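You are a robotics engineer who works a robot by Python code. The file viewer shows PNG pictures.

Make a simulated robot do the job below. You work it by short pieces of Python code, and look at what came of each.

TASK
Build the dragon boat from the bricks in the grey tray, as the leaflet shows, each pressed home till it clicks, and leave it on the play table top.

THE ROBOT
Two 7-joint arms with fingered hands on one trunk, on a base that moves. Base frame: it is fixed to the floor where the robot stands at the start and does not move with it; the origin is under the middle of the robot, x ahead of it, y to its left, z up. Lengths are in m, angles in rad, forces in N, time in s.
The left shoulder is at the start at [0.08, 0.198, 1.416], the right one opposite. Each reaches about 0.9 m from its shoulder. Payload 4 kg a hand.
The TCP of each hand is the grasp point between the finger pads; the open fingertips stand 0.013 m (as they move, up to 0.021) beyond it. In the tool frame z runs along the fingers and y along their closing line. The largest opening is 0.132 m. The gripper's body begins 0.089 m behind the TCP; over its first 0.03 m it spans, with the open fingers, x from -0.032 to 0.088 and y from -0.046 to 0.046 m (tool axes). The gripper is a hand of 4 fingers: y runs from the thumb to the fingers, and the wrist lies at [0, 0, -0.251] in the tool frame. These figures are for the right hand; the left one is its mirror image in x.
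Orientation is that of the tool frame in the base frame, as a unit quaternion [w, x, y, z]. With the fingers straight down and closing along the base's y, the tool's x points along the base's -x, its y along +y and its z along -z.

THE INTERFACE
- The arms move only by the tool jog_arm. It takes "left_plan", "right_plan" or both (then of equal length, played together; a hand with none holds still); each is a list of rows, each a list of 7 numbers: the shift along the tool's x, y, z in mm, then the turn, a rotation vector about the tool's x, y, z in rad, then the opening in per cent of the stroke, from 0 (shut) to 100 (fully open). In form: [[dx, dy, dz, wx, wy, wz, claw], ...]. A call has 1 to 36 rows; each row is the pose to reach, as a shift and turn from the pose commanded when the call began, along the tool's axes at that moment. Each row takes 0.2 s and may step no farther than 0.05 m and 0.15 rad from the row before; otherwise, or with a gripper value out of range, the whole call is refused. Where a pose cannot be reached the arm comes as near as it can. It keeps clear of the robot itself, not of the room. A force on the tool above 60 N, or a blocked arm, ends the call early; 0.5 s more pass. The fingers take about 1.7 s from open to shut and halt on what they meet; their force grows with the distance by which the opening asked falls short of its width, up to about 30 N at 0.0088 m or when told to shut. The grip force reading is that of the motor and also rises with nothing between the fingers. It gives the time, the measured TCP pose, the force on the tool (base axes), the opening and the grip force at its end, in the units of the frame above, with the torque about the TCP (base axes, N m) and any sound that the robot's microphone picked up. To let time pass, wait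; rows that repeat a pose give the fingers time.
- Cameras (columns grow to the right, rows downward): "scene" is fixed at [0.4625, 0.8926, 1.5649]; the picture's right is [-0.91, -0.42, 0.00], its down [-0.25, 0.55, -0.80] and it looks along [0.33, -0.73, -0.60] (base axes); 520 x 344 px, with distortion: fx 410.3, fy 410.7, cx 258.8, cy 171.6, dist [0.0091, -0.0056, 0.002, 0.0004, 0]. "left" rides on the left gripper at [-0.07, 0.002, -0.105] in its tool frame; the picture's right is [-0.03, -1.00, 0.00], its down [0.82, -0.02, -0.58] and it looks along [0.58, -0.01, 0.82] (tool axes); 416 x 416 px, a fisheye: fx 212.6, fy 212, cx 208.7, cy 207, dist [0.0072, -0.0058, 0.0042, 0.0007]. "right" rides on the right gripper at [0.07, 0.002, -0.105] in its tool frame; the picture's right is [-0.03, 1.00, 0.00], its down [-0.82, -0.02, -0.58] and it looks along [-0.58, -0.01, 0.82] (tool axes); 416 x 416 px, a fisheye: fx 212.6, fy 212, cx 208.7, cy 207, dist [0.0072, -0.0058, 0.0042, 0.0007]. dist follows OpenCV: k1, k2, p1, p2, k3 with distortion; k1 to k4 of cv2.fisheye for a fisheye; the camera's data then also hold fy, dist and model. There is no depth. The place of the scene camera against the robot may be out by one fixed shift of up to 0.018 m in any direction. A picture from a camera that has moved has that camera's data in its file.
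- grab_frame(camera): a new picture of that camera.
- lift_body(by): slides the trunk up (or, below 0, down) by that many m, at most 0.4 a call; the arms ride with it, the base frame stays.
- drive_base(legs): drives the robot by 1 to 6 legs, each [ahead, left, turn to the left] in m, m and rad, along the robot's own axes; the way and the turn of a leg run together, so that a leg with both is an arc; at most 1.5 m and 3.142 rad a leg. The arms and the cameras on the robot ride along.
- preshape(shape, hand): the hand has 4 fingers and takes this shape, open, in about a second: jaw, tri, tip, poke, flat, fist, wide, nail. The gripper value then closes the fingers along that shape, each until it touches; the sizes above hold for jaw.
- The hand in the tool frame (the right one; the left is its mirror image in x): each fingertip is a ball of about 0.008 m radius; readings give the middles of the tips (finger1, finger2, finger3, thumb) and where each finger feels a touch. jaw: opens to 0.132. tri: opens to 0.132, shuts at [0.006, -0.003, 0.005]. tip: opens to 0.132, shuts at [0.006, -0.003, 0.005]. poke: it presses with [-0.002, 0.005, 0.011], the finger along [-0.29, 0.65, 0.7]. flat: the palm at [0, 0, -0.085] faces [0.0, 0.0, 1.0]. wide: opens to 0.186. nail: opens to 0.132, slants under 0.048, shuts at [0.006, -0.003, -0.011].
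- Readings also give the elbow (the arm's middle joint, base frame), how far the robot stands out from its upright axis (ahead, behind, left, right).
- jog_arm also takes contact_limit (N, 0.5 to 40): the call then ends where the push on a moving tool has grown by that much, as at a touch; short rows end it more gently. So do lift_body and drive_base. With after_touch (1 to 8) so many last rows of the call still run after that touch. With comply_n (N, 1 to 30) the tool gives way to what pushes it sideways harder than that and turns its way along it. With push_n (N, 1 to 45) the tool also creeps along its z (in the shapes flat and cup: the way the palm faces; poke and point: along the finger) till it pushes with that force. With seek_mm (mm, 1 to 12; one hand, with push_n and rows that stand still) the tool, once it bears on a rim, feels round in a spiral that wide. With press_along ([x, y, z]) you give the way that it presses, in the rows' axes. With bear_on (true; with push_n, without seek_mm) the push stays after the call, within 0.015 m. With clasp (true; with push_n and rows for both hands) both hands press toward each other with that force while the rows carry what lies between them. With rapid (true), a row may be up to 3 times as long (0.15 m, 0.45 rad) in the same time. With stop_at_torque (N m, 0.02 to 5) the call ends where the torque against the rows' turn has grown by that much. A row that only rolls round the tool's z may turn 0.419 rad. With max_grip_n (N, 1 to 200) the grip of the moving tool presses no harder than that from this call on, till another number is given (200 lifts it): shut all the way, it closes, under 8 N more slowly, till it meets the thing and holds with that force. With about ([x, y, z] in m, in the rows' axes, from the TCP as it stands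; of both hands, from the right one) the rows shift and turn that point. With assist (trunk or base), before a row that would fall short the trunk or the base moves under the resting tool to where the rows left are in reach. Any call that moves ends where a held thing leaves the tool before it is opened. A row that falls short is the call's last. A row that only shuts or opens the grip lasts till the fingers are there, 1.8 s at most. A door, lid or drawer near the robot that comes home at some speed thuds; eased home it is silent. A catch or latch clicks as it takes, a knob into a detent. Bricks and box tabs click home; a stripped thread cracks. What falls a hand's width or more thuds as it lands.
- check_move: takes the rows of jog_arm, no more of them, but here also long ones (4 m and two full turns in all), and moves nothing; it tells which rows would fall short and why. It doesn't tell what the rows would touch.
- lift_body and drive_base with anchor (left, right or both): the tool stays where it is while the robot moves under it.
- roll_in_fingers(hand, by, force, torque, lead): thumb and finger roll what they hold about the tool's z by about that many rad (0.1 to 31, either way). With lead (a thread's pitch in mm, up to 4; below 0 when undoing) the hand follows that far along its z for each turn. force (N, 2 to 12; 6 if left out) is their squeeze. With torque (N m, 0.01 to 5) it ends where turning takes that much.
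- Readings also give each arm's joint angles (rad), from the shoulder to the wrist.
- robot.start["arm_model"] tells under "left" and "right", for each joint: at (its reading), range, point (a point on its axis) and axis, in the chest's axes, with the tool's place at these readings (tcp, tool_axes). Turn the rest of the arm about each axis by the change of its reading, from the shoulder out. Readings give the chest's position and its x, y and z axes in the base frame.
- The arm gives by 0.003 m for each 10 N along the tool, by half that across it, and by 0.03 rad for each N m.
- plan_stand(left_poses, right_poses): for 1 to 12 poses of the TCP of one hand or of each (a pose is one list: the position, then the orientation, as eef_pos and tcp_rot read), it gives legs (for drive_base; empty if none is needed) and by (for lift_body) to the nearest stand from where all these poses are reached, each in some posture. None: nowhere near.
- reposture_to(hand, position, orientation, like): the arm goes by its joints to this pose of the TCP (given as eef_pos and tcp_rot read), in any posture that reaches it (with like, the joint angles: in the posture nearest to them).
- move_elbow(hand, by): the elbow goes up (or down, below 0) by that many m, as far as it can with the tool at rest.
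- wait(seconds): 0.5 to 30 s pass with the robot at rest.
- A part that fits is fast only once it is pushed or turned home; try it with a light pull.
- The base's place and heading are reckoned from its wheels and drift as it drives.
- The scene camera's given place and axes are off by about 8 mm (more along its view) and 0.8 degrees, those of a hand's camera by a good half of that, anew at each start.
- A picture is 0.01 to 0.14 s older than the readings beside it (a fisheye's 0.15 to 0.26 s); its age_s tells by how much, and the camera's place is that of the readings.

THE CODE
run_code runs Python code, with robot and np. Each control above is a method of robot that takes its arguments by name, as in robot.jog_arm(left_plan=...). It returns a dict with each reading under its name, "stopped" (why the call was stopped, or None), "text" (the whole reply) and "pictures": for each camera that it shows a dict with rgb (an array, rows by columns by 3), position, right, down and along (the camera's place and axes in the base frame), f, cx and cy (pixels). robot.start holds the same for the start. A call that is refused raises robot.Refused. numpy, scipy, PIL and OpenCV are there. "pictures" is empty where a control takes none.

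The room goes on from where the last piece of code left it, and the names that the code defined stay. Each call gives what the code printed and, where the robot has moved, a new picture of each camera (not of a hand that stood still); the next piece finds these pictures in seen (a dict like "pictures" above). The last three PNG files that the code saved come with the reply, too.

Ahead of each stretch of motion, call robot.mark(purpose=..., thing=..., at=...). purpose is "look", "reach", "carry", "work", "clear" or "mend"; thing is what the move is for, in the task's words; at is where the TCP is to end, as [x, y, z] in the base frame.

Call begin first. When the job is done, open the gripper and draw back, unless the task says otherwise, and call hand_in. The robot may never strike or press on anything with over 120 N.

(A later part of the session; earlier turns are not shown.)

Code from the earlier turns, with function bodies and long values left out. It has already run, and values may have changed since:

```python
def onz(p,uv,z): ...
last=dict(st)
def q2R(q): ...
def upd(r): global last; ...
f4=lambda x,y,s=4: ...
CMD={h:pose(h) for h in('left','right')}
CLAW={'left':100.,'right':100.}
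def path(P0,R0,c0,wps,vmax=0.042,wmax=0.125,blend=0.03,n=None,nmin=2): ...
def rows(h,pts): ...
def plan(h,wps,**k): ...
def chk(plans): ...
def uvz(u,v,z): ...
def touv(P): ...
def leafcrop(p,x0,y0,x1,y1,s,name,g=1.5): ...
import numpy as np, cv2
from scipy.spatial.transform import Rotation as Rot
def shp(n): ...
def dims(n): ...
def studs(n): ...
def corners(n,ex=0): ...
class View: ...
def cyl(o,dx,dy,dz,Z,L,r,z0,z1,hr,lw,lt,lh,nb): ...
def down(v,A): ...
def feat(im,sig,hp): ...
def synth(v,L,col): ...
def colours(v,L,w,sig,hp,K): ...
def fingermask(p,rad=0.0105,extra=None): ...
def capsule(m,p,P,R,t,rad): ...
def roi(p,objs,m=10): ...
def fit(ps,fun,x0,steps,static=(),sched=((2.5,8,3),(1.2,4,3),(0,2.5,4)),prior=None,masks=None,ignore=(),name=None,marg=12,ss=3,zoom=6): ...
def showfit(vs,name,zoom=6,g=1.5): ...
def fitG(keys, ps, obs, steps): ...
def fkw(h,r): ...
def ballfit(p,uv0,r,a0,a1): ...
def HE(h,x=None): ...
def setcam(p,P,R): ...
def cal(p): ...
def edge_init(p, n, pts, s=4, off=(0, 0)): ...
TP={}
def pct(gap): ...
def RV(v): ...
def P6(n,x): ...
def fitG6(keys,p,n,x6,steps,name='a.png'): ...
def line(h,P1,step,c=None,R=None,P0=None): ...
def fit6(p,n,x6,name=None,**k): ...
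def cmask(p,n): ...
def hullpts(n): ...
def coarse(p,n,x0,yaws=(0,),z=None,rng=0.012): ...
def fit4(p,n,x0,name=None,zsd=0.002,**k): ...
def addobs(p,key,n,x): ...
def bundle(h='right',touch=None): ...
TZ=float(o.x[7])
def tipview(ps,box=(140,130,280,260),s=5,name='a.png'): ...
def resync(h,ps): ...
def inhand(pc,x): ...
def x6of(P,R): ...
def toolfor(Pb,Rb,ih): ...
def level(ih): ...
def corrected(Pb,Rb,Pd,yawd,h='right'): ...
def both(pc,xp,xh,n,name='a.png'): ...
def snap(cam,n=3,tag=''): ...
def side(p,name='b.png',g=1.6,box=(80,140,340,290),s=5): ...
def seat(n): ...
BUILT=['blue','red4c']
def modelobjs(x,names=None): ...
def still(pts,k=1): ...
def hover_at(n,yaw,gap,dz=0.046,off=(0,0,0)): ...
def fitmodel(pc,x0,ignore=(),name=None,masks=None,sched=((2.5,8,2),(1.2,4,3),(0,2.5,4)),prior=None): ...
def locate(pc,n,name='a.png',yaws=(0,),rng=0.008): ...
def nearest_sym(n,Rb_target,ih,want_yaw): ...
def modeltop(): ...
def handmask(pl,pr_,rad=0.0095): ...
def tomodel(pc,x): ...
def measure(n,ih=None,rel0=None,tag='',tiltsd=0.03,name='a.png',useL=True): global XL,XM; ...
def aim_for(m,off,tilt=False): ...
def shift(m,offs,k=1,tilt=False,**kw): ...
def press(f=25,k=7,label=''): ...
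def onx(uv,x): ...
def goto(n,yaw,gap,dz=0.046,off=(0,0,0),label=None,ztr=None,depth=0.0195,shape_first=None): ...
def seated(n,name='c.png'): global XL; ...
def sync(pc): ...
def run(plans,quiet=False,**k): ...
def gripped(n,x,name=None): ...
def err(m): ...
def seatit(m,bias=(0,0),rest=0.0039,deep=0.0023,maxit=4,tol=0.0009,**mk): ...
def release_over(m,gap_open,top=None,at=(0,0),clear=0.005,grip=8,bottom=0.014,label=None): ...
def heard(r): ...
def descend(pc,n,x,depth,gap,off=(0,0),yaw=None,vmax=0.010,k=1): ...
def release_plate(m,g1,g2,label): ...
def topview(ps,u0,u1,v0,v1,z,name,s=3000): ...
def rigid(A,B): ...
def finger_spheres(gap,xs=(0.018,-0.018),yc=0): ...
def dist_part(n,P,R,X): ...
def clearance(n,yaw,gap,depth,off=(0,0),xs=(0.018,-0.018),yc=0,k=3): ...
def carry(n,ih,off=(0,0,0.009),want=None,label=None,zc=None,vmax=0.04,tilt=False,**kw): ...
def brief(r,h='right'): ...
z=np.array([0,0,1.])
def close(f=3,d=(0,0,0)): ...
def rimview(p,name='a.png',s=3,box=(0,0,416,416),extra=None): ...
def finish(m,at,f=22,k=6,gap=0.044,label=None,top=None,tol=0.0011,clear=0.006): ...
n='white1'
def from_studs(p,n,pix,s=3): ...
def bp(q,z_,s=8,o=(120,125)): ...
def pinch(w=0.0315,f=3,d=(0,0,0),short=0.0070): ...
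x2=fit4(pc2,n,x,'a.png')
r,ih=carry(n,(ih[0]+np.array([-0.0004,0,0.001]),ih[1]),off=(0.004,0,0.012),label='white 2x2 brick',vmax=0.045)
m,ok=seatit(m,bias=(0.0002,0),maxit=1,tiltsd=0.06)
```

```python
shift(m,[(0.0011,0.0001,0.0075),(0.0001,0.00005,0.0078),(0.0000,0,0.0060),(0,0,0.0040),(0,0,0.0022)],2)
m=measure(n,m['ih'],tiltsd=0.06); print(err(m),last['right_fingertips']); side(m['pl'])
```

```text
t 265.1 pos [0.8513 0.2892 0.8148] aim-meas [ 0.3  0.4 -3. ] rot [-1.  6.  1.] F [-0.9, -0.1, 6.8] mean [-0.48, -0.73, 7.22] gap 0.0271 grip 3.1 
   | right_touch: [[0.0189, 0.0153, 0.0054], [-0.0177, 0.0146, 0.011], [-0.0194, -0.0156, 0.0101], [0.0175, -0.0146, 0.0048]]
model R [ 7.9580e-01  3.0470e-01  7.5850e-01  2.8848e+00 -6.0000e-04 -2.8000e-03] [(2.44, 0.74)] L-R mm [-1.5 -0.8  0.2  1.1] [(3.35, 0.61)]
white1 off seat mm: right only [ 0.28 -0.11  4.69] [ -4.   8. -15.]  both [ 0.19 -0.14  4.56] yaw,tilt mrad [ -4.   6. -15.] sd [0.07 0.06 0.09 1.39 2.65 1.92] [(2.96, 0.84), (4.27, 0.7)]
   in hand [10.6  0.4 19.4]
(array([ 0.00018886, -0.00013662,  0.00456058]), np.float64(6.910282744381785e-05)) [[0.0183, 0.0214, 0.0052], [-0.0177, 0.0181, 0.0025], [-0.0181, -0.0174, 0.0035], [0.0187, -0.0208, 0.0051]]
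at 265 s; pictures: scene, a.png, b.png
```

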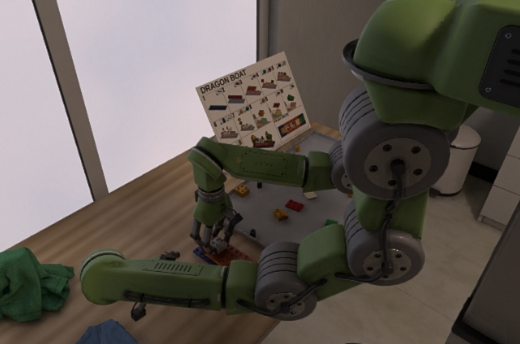

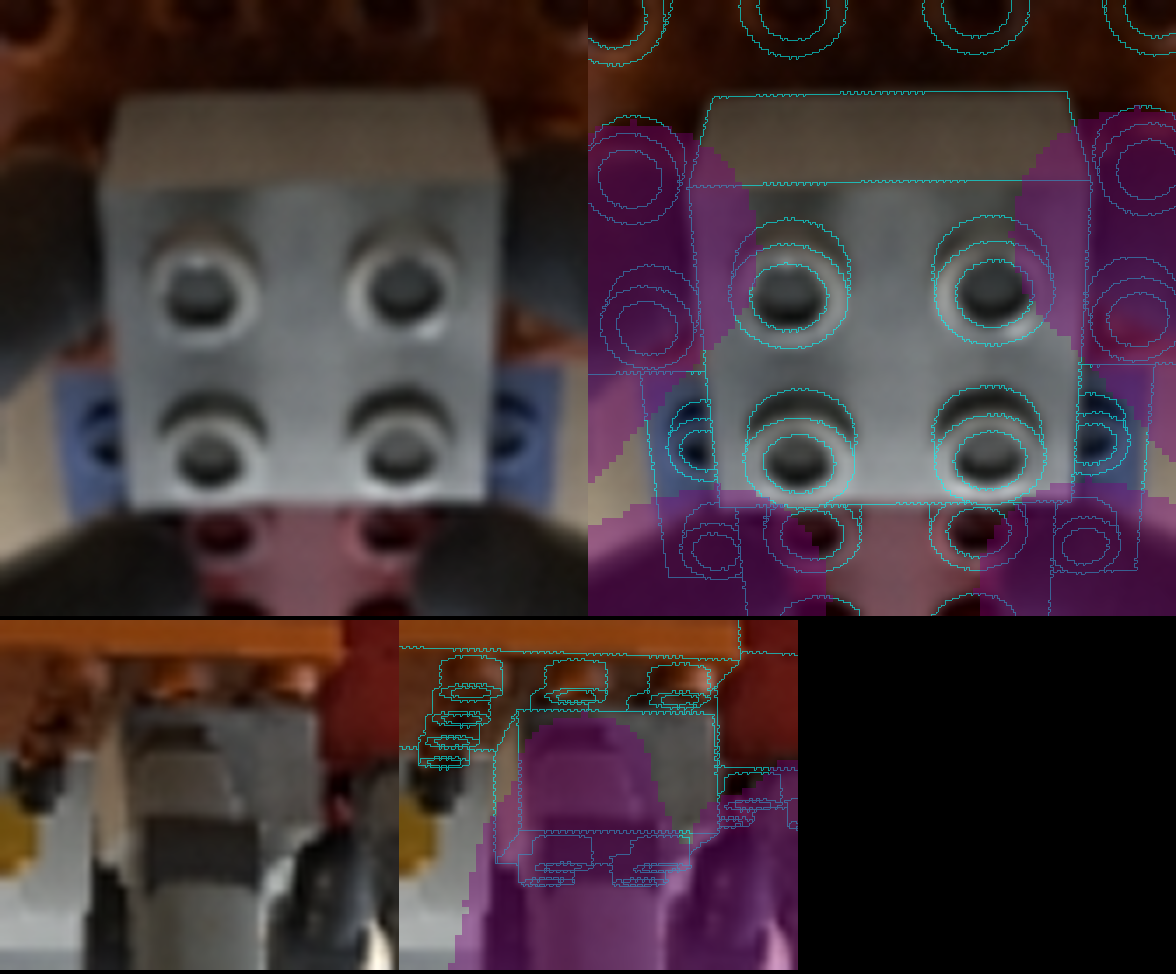

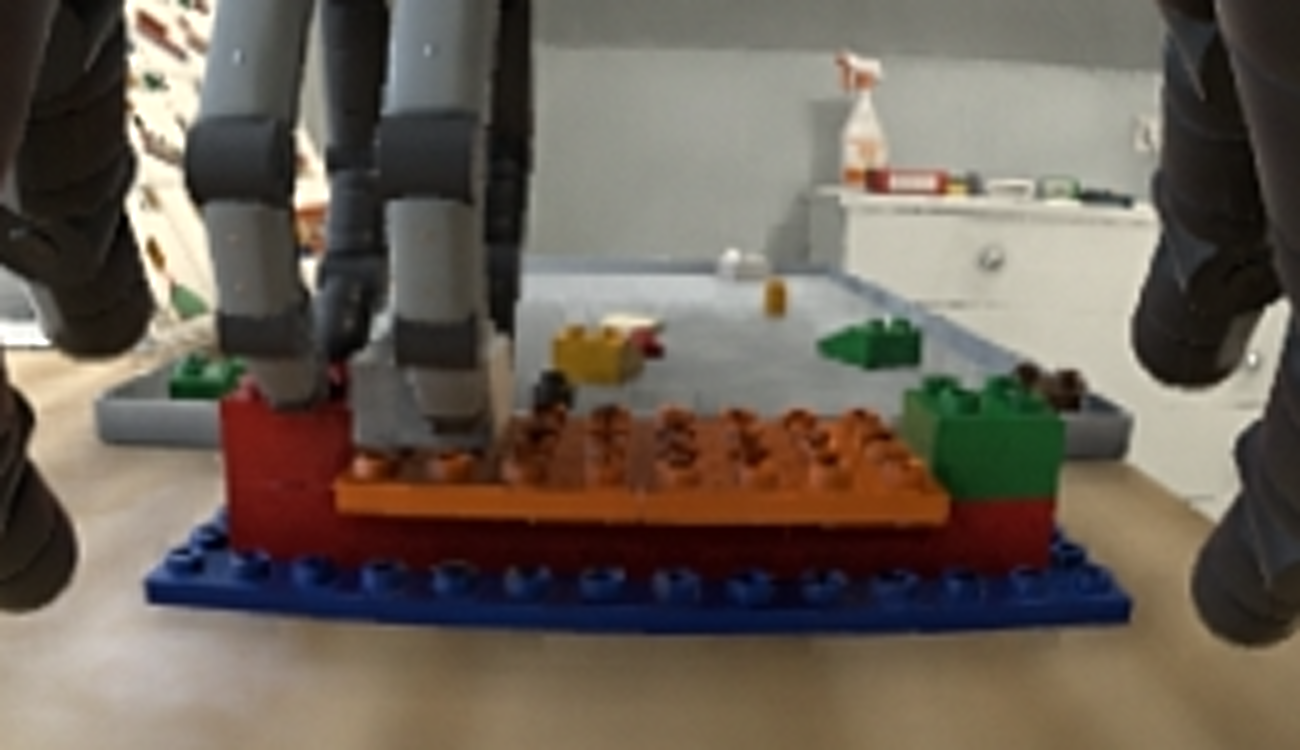

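```python
P0,R0=CMD['right']; t=m['ih'][0]; go=pct(0.043); up=0.0236-t[2]+0.0152+0.006+0.002; sh=R0@np.array([t[0]-0.018,t[1],0])
robot.mark(purpose='work',thing='white 2x2 brick',at=list(map(float,P0+z*(up-0.008)+sh)))
pts=[(P0+z*0.0005,R0,pct(0.032)),(P0+z*0.0025,R0,pct(0.038)),(P0+z*0.0045,R0,go),(P0+z*0.008,R0,go),(P0+z*up*0.65+sh*0.3,R0,go),(P0+z*up+sh,R0,go),(P0+z*(up+0.001)+sh,R0,go*0.5),(P0+z*up+sh,R0,0),(P0+z*up+sh,R0,0)]
r=run({'right':pts},max_grip_n=8)
m2=measure(n,rel0=m['rel']-np.array([0,0,0.001,0,0,0]),tiltsd=0.06); print(err(m2)); side(m2['pl'])
```

```text
t 268.6 pos [0.8601 0.2878 0.8377] aim-meas [-1.3  0.3  1.4] rot [0. 4. 1.] F [1.0, 0.0, -0.2] mean None gap 0.0142 grip 0.1 
model R [ 7.9600e-01  3.0430e-01  7.5840e-01  2.8851e+00 -3.0000e-04 -5.0000e-04] [(2.58, 0.76)] L-R mm [-1.8 -0.4  0.5  0.9] [(3.49, 0.59)]
white1 off seat mm: right only [0.24 0.17 5.11] [ 1. 34. 11.]  both [-0.18 -0.04  3.99] yaw,tilt mrad [ 3. 24. 10.] sd [0.06 0.1  0.08 2.54 4.44 2.37] [(2.43, 0.78), (5.07, 0.64)]
   in hand [17.9  0.2 43.7]
(array([-1.83296249e-04, -4.20548958e-05,  3.98896430e-03]), np.float64(3.9823358064196546e-05))
at 269 s; pictures: scene, right, a.png, b.png
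```

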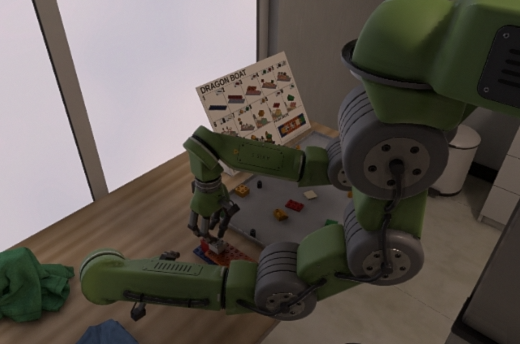

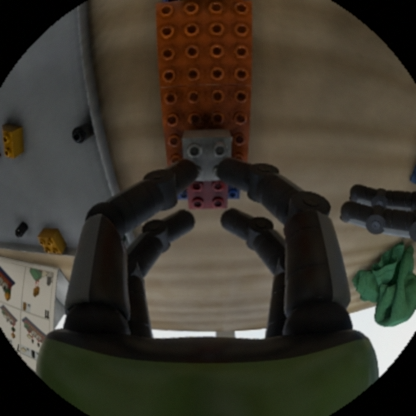

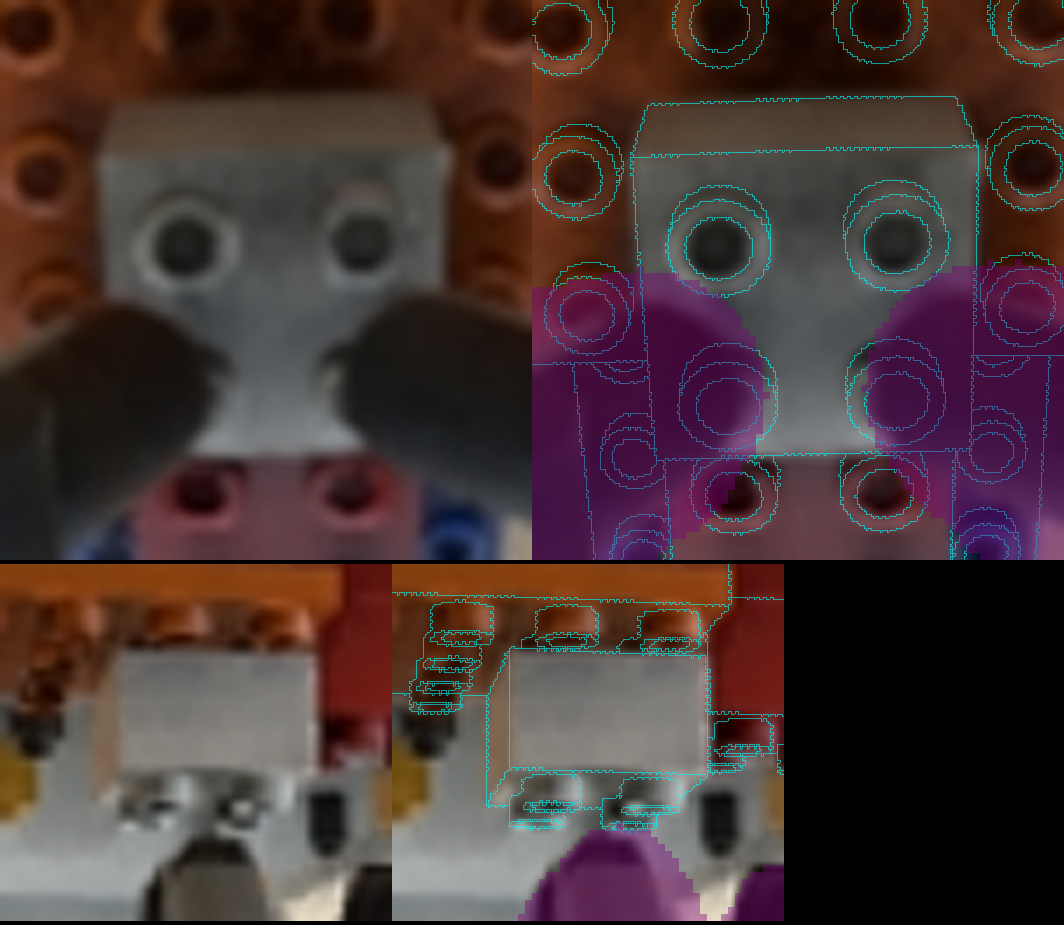

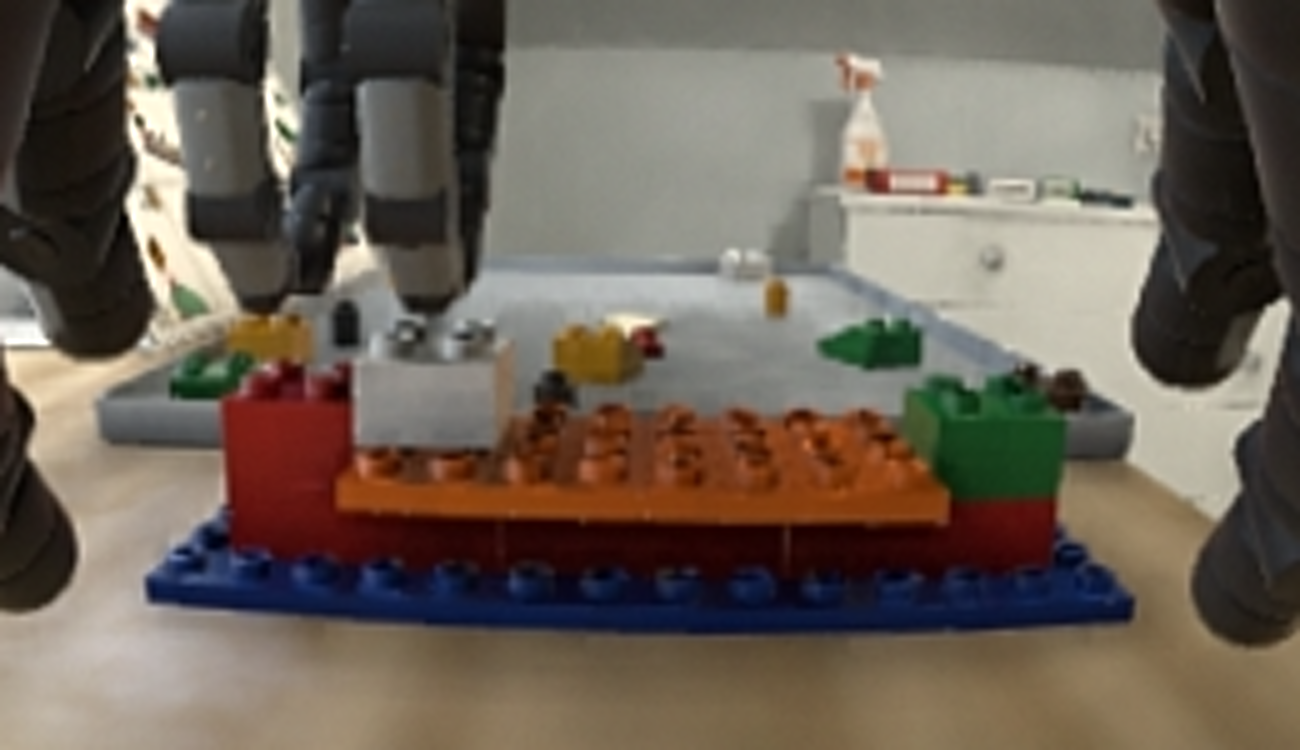

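```python
r=press(27,8,'white 2x2 brick'); print(r['right_fingertips'])
side(cal(snap('left',3,n+' pressed')))
```

```text
t 270.9 pos [0.8601 0.2872 0.8296] aim-meas [-1.3  0.9  9.5] rot [ 1. -8. -1.] F [-6.0, -5.0, 25.8] mean [-3.27, -2.98, 17.86] gap 0.0 grip 7.8 
   | heard: click
[[0.0179, 0.006, 0.0041], [-0.0177, 0.0049, 0.0054], [-0.0182, -0.006, 0.0041], [0.0195, -0.0053, 0.0035]]
at 271 s; pictures: scene, right, b.png
```

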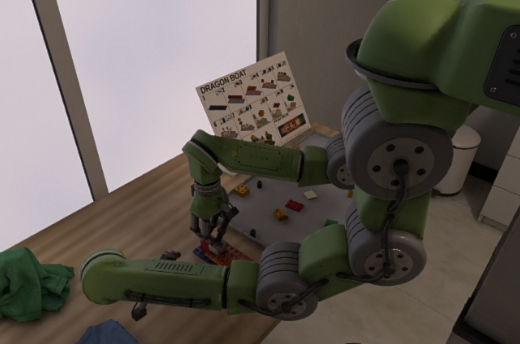

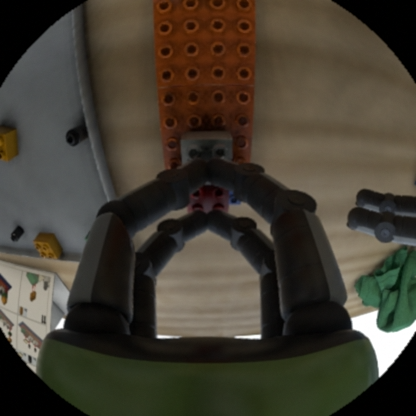

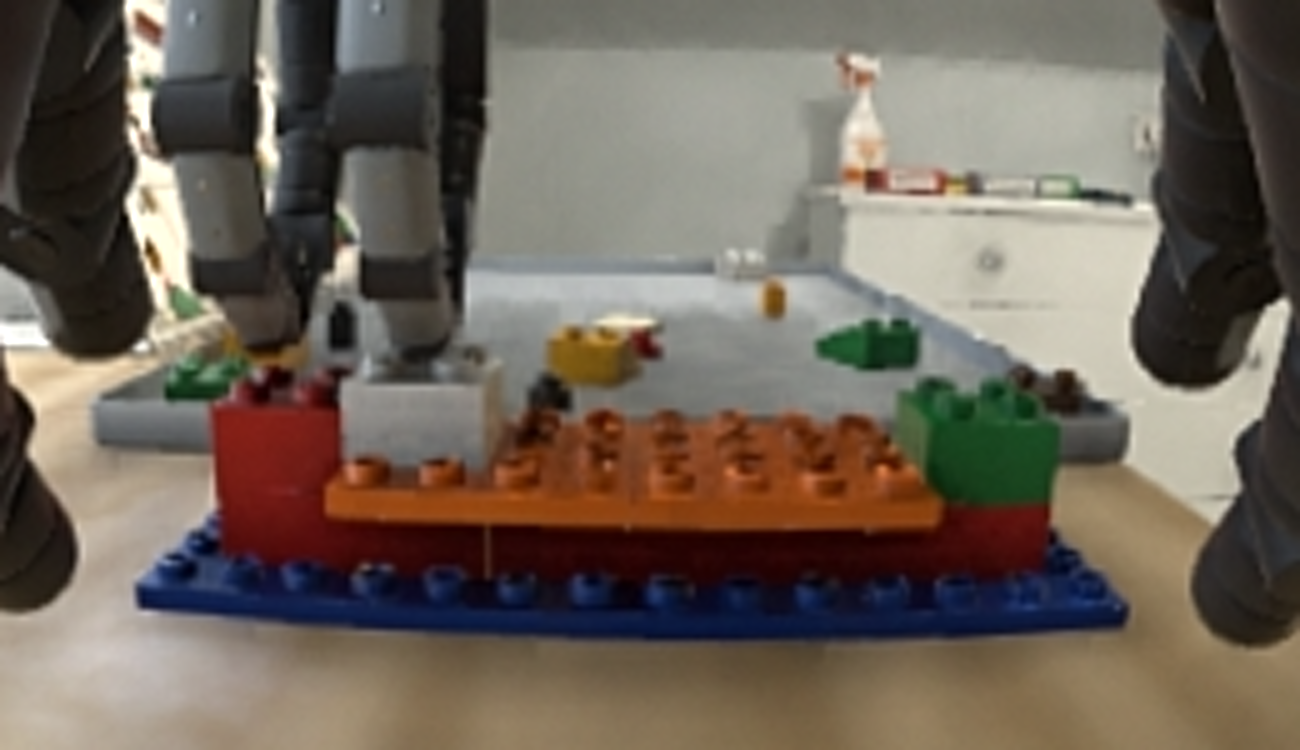

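```python
BUILT.append('white1')
n='white2'; yw=TP[n][3]-np.pi/2
print(clearance(n,yw,0.042,0.020,off=(-0.018,0)))
pc=goto(n,yw,0.042,off=(-0.018,0,0),label='white 2x2 brick')
seated('white1')
x=fit4(pc,n,np.r_[TP[n][:2],TZ,TP[n][3]],'a.png'); print(inhand(pc,x)[0]*1000, last['right_fingertips'])
rimview(pc,'b.png')
```

```text
[('rim3', 9.2), ('rim0', 15.0), ('yr2', 134.7)]
t 275.6 pos [ 0.5504 -0.2725  0.811 ] aim-meas [-2.1  4.9 -2.2] rot [ 2. -1.  2.] F [0.7, 0.2, 0.0] mean [0.0, -0.01, -0.1] gap 0.041 grip 0.0 
white1 side check: along -0.43 mm, up 0.06 mm, pitch 11 mrad [(4.26, 0.74)] [(3.73, 0.63)] model moved [ 1.7  0.7 -1.  -1.2]
white2 [ 0.5534 -0.2836  0.7664  0.1494] [0.12 0.37 0.57 7.  ] [(5.1, 0.21)]
[-12.12112592   0.50124321  44.36129361] [[0.0183, 0.0291, 0.0055], [-0.0168, 0.0287, 0.0062], [-0.0181, -0.0283, 0.0049], [0.0181, -0.0291, 0.0049]]
at 276 s; pictures: scene, right, c.png, a.png, b.png
```

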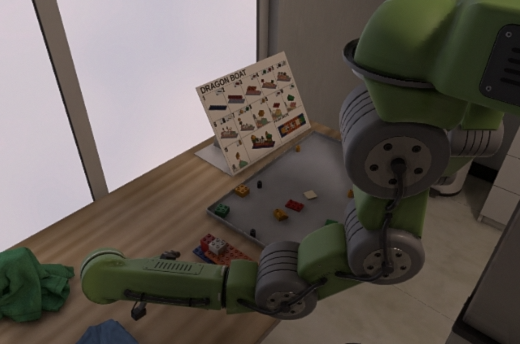

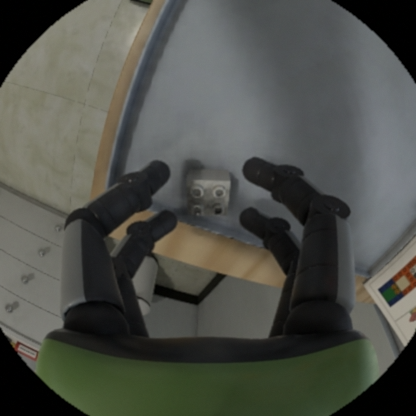

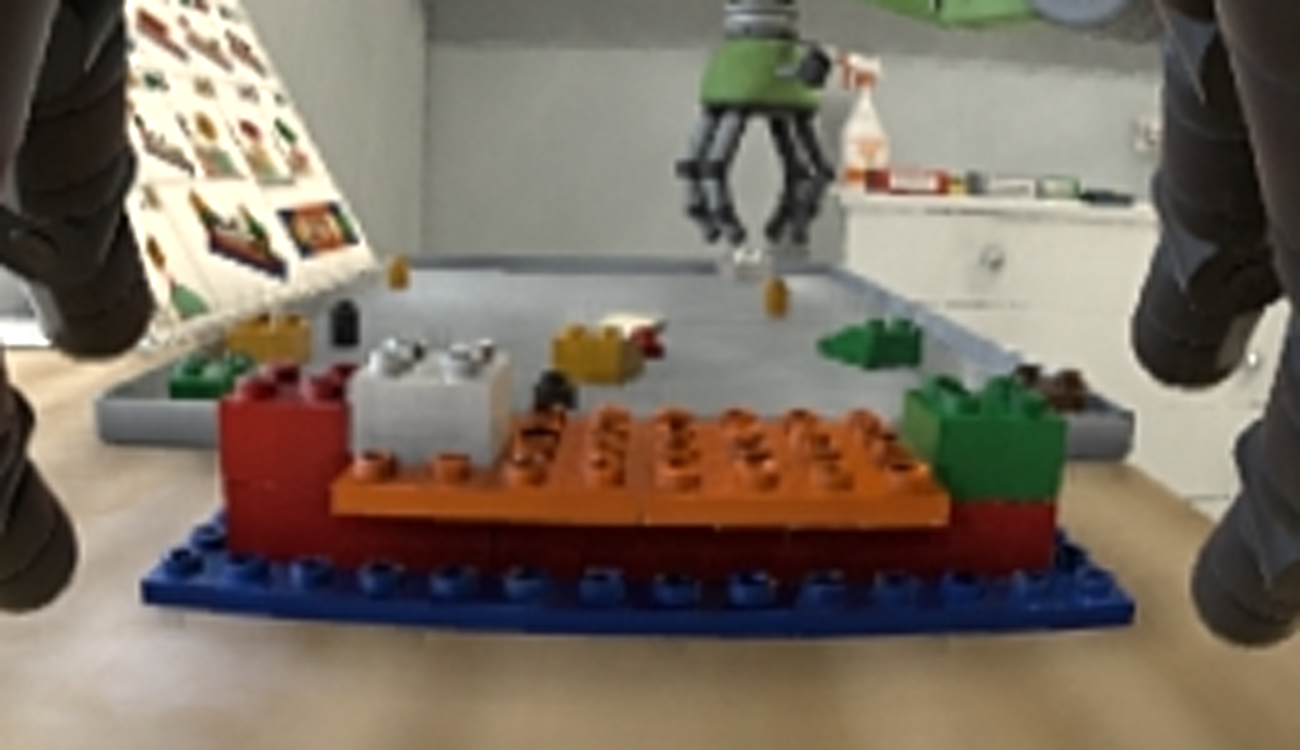

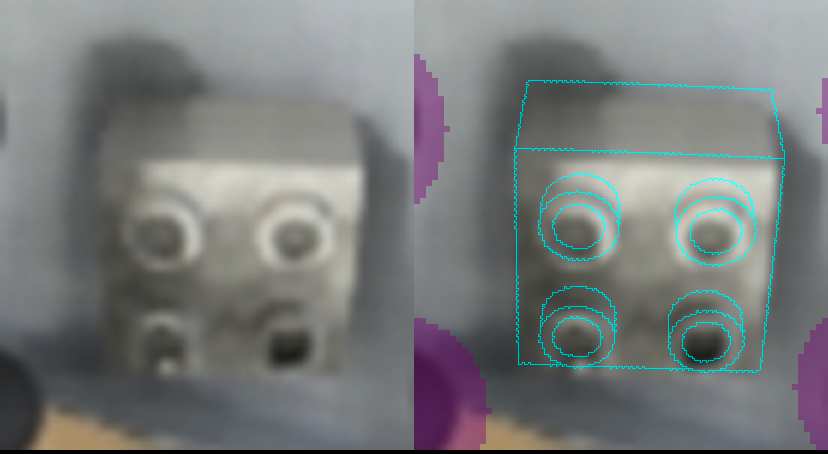

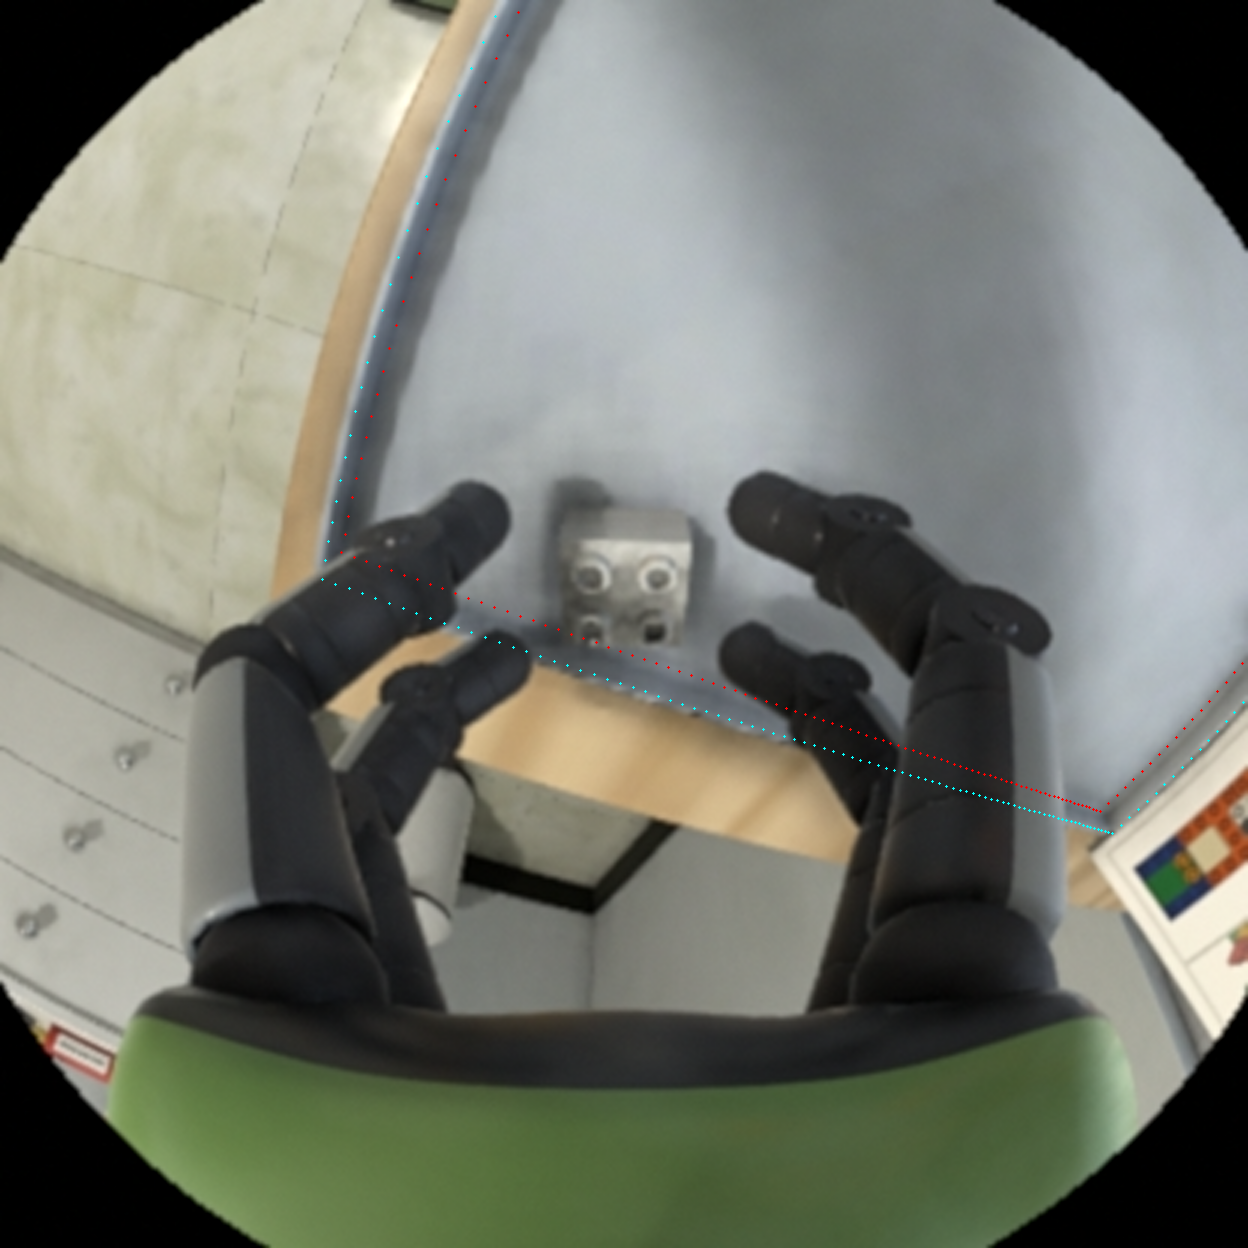

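```python
pix=[(591,577),(591,633),(654,631),(658,578)]
X_=np.array([np.ravel(onz(pc,(np.array(q)+.5)/3-.5,TZ+0.0236)) for q in pix]); print([(np.linalg.norm(X_[i]-X_[(i+1)%4])*1000).round(1) for i in range(4)],[np.arctan2(*(X_[(i+1)%4]-X_[i])[1::-1]).round(3) for i in range(4)])
x=np.r_[X_.mean(0)[:2],TZ,0.19]; print(x,inhand(pc,x)[0]*1000)
r=descend(pc,n,x,0.020,0.042,off=(-0.018,0),k=2)
pc2=cal(snap('right',3,'white2 down')); x2=fit4(pc2,n,x,'a.png',zsd=0.0007); print(inhand(pc2,x2)[0]*1000, r['right_fingertips'])
```

```text
[np.float64(16.8), np.float64(16.1), np.float64(15.9), np.float64(16.1)] [np.float64(-1.426), np.float64(0.215), np.float64(1.711), np.float64(-2.984)]
[ 0.55365647 -0.28698215  0.76282143  0.19      ] [-15.49910304   0.0851234   47.91252177]
t 277.9 pos [ 0.5502 -0.2674  0.7796] aim-meas [-1.4  1.1  1.9] rot [ 0. -3. -2.] F [0.5, 0.4, 1.0] mean [-0.16, -0.32, 0.01] gap 0.041 grip 0.0 
white2 [ 0.5546 -0.2853  0.764   0.1637] [0.05 0.18 0.2  3.72] [(4.6, 0.46)]
[-18.46360573   1.57074719  15.85418237] [[0.0183, 0.0291, 0.0055], [-0.0168, 0.0287, 0.0062], [-0.0181, -0.0283, 0.0049], [0.0181, -0.0291, 0.0049]]
at 278 s; pictures: scene, right, a.png
```

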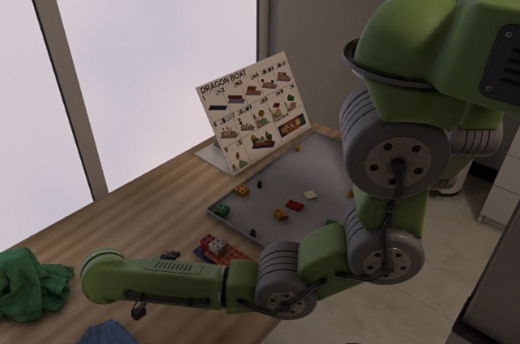

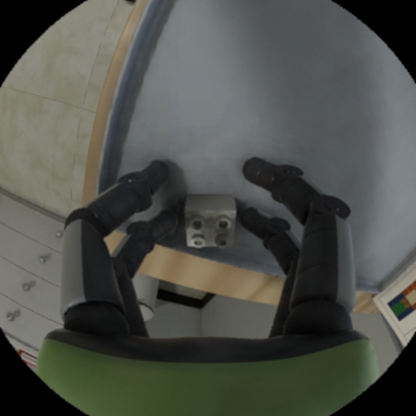

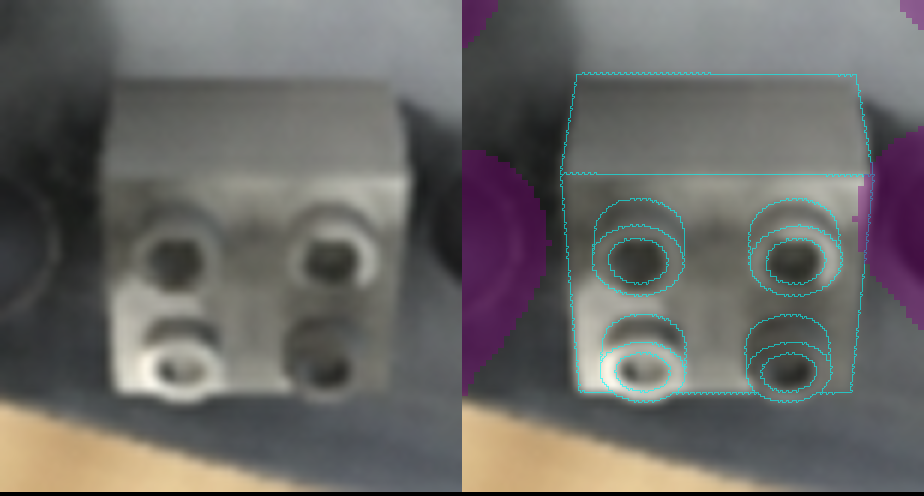

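```python
P0,R0=CMD['right']; P1=P0+R0@np.array([-0.0004,0.0008,-0.0028])
r=run({'right':[(P1,R0,CLAW['right']),(P1,R0,pct(0.0245)),(P1,R0,pct(0.0245))]},max_grip_n=3); print(r['right_fingertips'])
ih=gripped(n,x2,'a.png'); print(Rot.from_matrix(ih[1]).as_euler('xyz'))
```

```text
t 279.3 pos [ 0.5518 -0.2683  0.7836] aim-meas [-2.2  1.7  0.7] rot [ 0. -3. -2.] F [0.0, 0.1, 0.2] mean [-0.08, -0.16, 0.06] gap 0.0268 grip 3.3 
   | right_touch: [-, [-0.0184, 0.0151, 0.0051], [-0.0187, -0.017, 0.0046], -]
[[0.0184, 0.0157, 0.0037], [-0.0175, 0.0206, 0.005], [-0.018, -0.0221, 0.0055], [0.0183, -0.0185, 0.0045]]
white2 [ 0.5537 -0.2845  0.7671  0.1835 -0.0013  0.0126] [0.14 0.27 0.25 3.45 4.83 5.83] [(4.51, 0.53)]
   in hand [-17.2  -0.5  16.2]
[-3.14043747 -0.00973099  1.58189351]
at 279 s; pictures: scene, right, a.png
```

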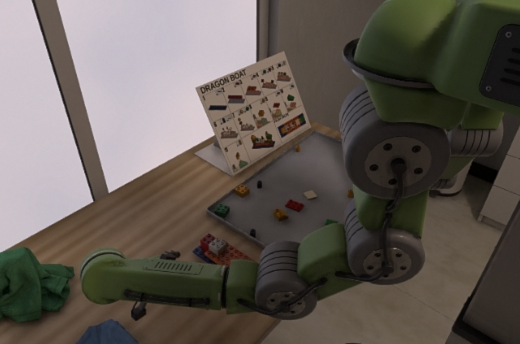

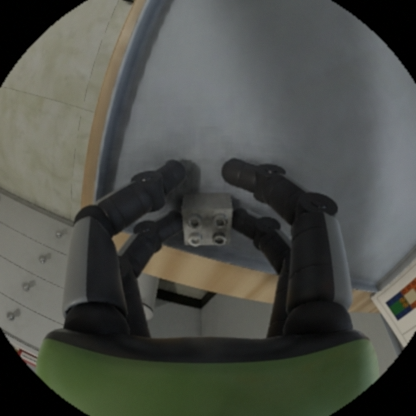

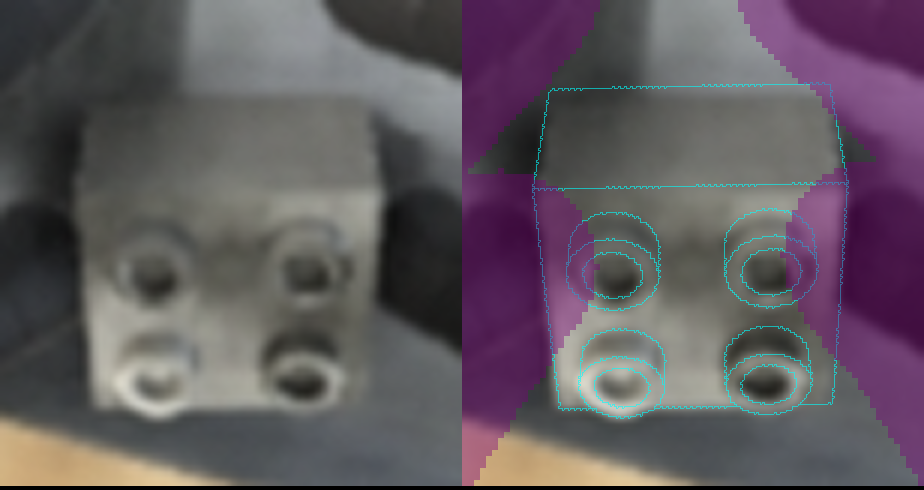

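```python
r,ih=carry(n,(np.array([-0.0192,-0.0005,0.0192]),ih[1]),off=(0.0,0,0.011),label='white 2x2 brick',vmax=0.045)
print(r['right_fingertips'])
m=measure(n,ih,tiltsd=0.06)
side(m['pl'])
```

```text
t 284.1 pos [0.7772 0.3085 0.8194] aim-meas [-0.7  1.   2.6] rot [ 1. -4. -1.] F [-0.2, 0.5, 0.1] mean [0.07, -0.05, -0.31] gap 0.0272 grip 2.5 
   | right_touch: [-, [-0.0181, 0.015, 0.0049], [-0.0189, -0.017, 0.005], -]
[[0.0184, 0.0157, 0.0037], [-0.0175, 0.0206, 0.005], [-0.018, -0.0221, 0.0055], [0.0183, -0.0185, 0.0045]]
model R [ 7.9600e-01  3.0340e-01  7.5930e-01  2.8848e+00 -2.5000e-03 -9.0000e-04] [(2.72, 0.77)] L-R mm [-0.7  1.4 -0.5 -7.1] [(3.5, 0.62)]
white2 off seat mm: right only [-0.98  0.42  9.58] [-20.  -9.  -7.]  both [-1.22  0.43  9.36] yaw,tilt mrad [-20.  -9.  -4.] sd [0.08 0.05 0.07 1.58 2.34 1.57] [(3.39, 0.89), (6.33, 0.32)]
   in hand [-20.1  -0.8  18.6]
at 284 s; pictures: scene, right, a.png, b.png
```

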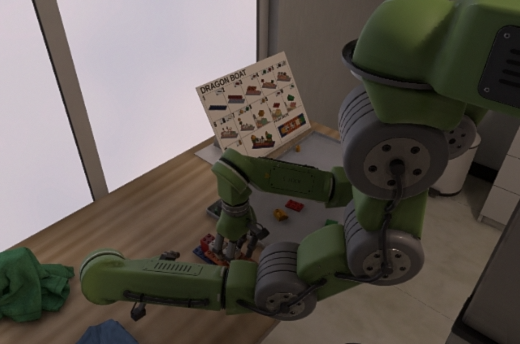

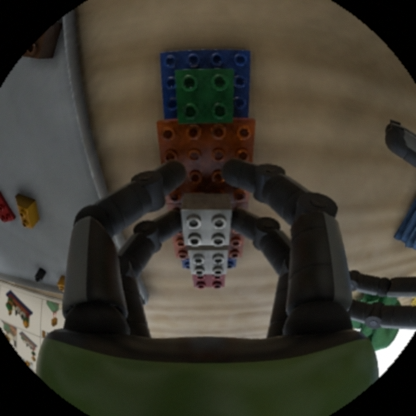

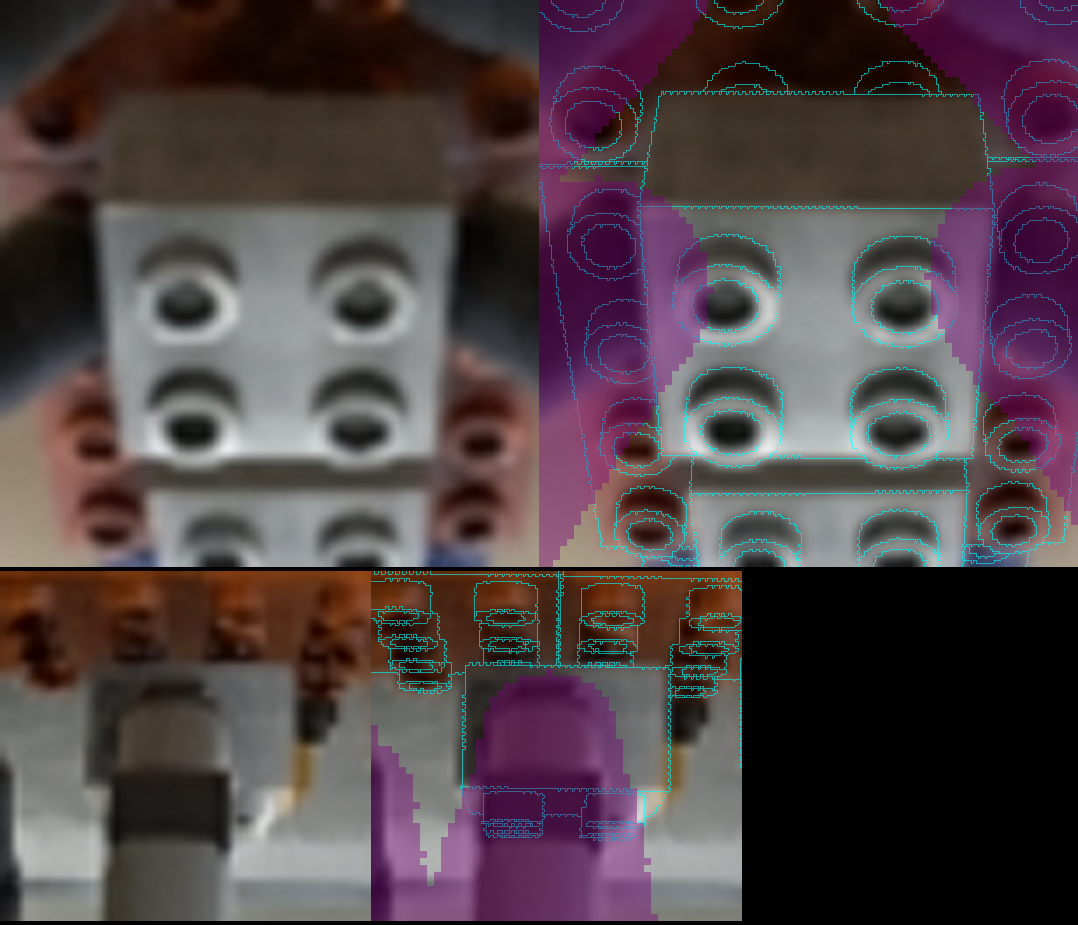

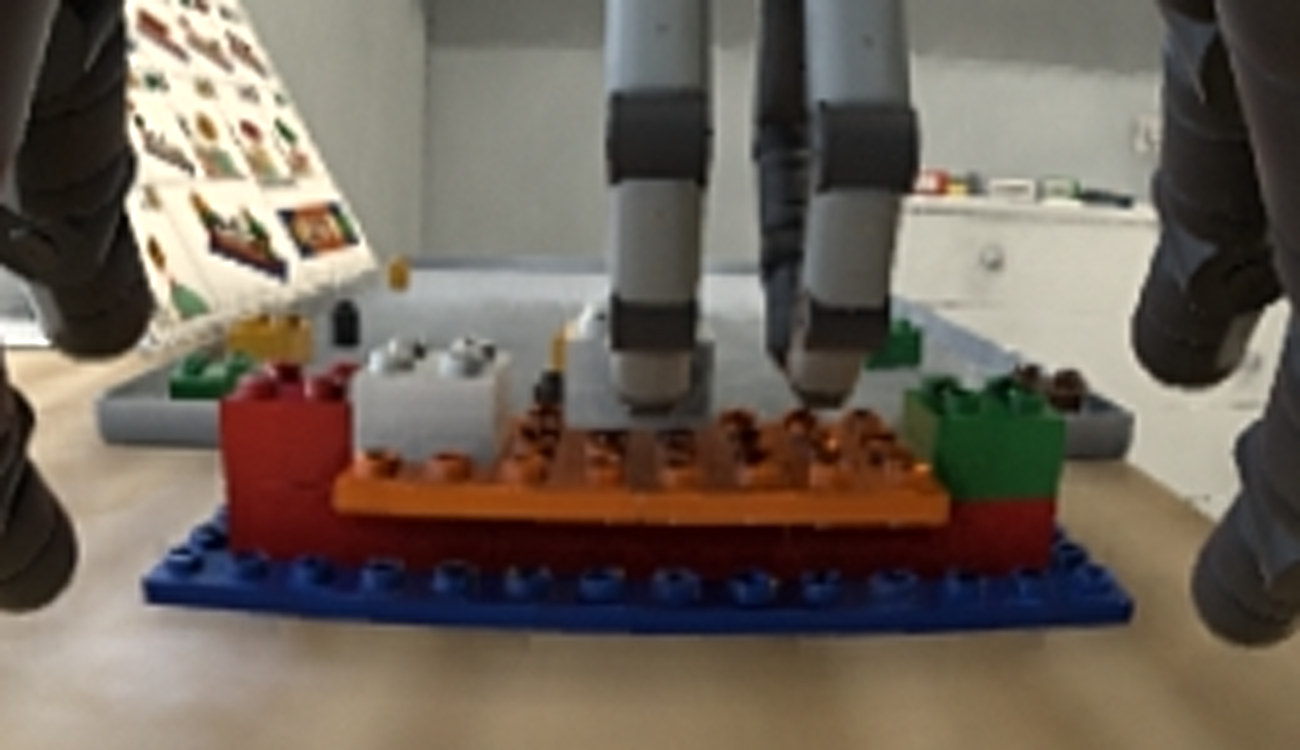

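```python
m,ok=seatit(m,maxit=3,tiltsd=0.06); print(ok,err(m))
if ok:
    m2,done=finish(m,(-0.018,0),f=27,k=8,label='white 2x2 brick'); print(done)
else: side(m['pl'])
```

```text
t 285.2 pos [0.7764 0.3084 0.8177] aim-meas [-0.9  1.2  0.2] rot [ 2. -4.  3.] F [0.0, -0.1, 0.4] mean [0.08, 0.02, -0.06] gap 0.0272 grip 2.9 
   | right_touch: [-, [-0.0183, 0.0152, 0.0048], [-0.0189, -0.0171, 0.0055], -]
model R [ 7.9670e-01  3.0490e-01  7.5970e-01  2.8834e+00 -2.3000e-03 -1.7000e-03] [(2.61, 0.76)] L-R mm [-1.2  0.  -0.8 -1.3] [(3.59, 0.61)]
white2 off seat mm: right only [-0.06  2.3   7.22] [-1. -3. -3.]  both [-0.2   2.33  7.07] yaw,tilt mrad [-1. -2. -2.] sd [0.07 0.05 0.07 1.62 2.31 1.62] [(3.37, 0.88), (6.71, 0.37)]
   in hand [-20.4  -1.   19. ]
t 286.1 pos [0.7774 0.3114 0.8146] aim-meas [-1.6  0.1  1.6] rot [ 2. -2.  3.] F [-0.7, 0.7, 0.7] mean [0.05, -0.02, -0.28] gap 0.0272 grip 3.0 
   | right_touch: [-, [-0.0182, 0.0153, 0.0056], [-0.0192, -0.0169, 0.005], -]
model R [ 7.9690e-01  3.0530e-01  7.6000e-01  2.8834e+00 -2.1000e-03 -2.9000e-03] [(2.75, 0.76)] L-R mm [-1.6 -0.7 -1.   0.5] [(3.45, 0.62)]
white2 off seat mm: right only [ 0.16 -0.47  4.38] [-1. -2. -3.]  both [ 0.03 -0.45  4.29] yaw,tilt mrad [-2. -1. -2.] sd [0.08 0.05 0.07 1.65 2.48 1.64] [(3.33, 0.87), (7.82, 0.34)]
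   in hand [-20.4  -1.   19. ]
t 287.2 pos [0.7779 0.3098 0.8139] aim-meas [-2.2  1.3  0.3] rot [ 0.  4. -4.] F [-0.2, -0.6, 2.0] mean [-0.21, -0.16, 1.35] gap 0.0272 grip 2.9 
   | right_touch: [-, [-0.0184, 0.0149, 0.0054], [-0.0194, -0.0171, 0.005], -]
model R [ 7.9740e-01  3.0470e-01  7.5960e-01  2.8844e+00 -2.5000e-03 -3.3000e-03] [(2.56, 0.74)] L-R mm [-1.8  0.2 -0.7 -3.6] [(3.41, 0.62)]
white2 off seat mm: right only [-0.04 -0.07  3.75] [  6.  -5. -21.]  both [-0.45 -0.04  3.37] yaw,tilt mrad [  4.  -3. -17.] sd [0.08 0.06 0.08 1.71 2.6  1.49] [(3.06, 0.86), (6.35, 0.29)]
   in hand [-20.3  -1.1  19. ]
True (array([-4.53789663e-04, -3.59987273e-05,  3.36518099e-03]), np.float64(6.229194684195211e-05))
t 289.9 pos [0.7793 0.3074 0.8396] aim-meas [-1.5  2.1  0.8] rot [ 0.  4. -4.] F [-0.3, -0.3, -0.3] mean None gap 0.0124 grip 0.0 
model R [ 7.9710e-01  3.0470e-01  7.5980e-01  2.8835e+00 -4.9000e-03 -1.3000e-03] [(2.8, 0.77)] L-R mm [-1.7  0.1 -0.7  1.5] [(3.65, 0.62)]
white2 off seat mm: right only [-0.14  0.24  4.23] [-2.  7.  5.]  both [-0.55  0.23  3.64] yaw,tilt mrad [-1.  6.  4.] sd [0.09 0.14 0.09 4.25 5.7  3.66] [(3.55, 0.69), (4.61, 0.46)]
   in hand [-18.5   1.1  44.3]
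t 292.0 pos [0.78   0.3071 0.8267] aim-meas [-2.2  2.4 13.7] rot [ 1. 30.  1.] F [-6.4, -5.0, 26.9] mean [-2.92, -3.54, 16.05] gap 0.0002 grip 8.3 
   | right_touch: [-, -, [-0.0209, -0.0015, 0.0111], -]
[[0.0181, 0.0083, 0.0052], [-0.0173, 0.0056, 0.0051], [-0.0184, -0.0048, 0.0044], [0.018, -0.0035, 0.005]]
False
at 292 s; pictures: scene, right, a.png, b.png
```

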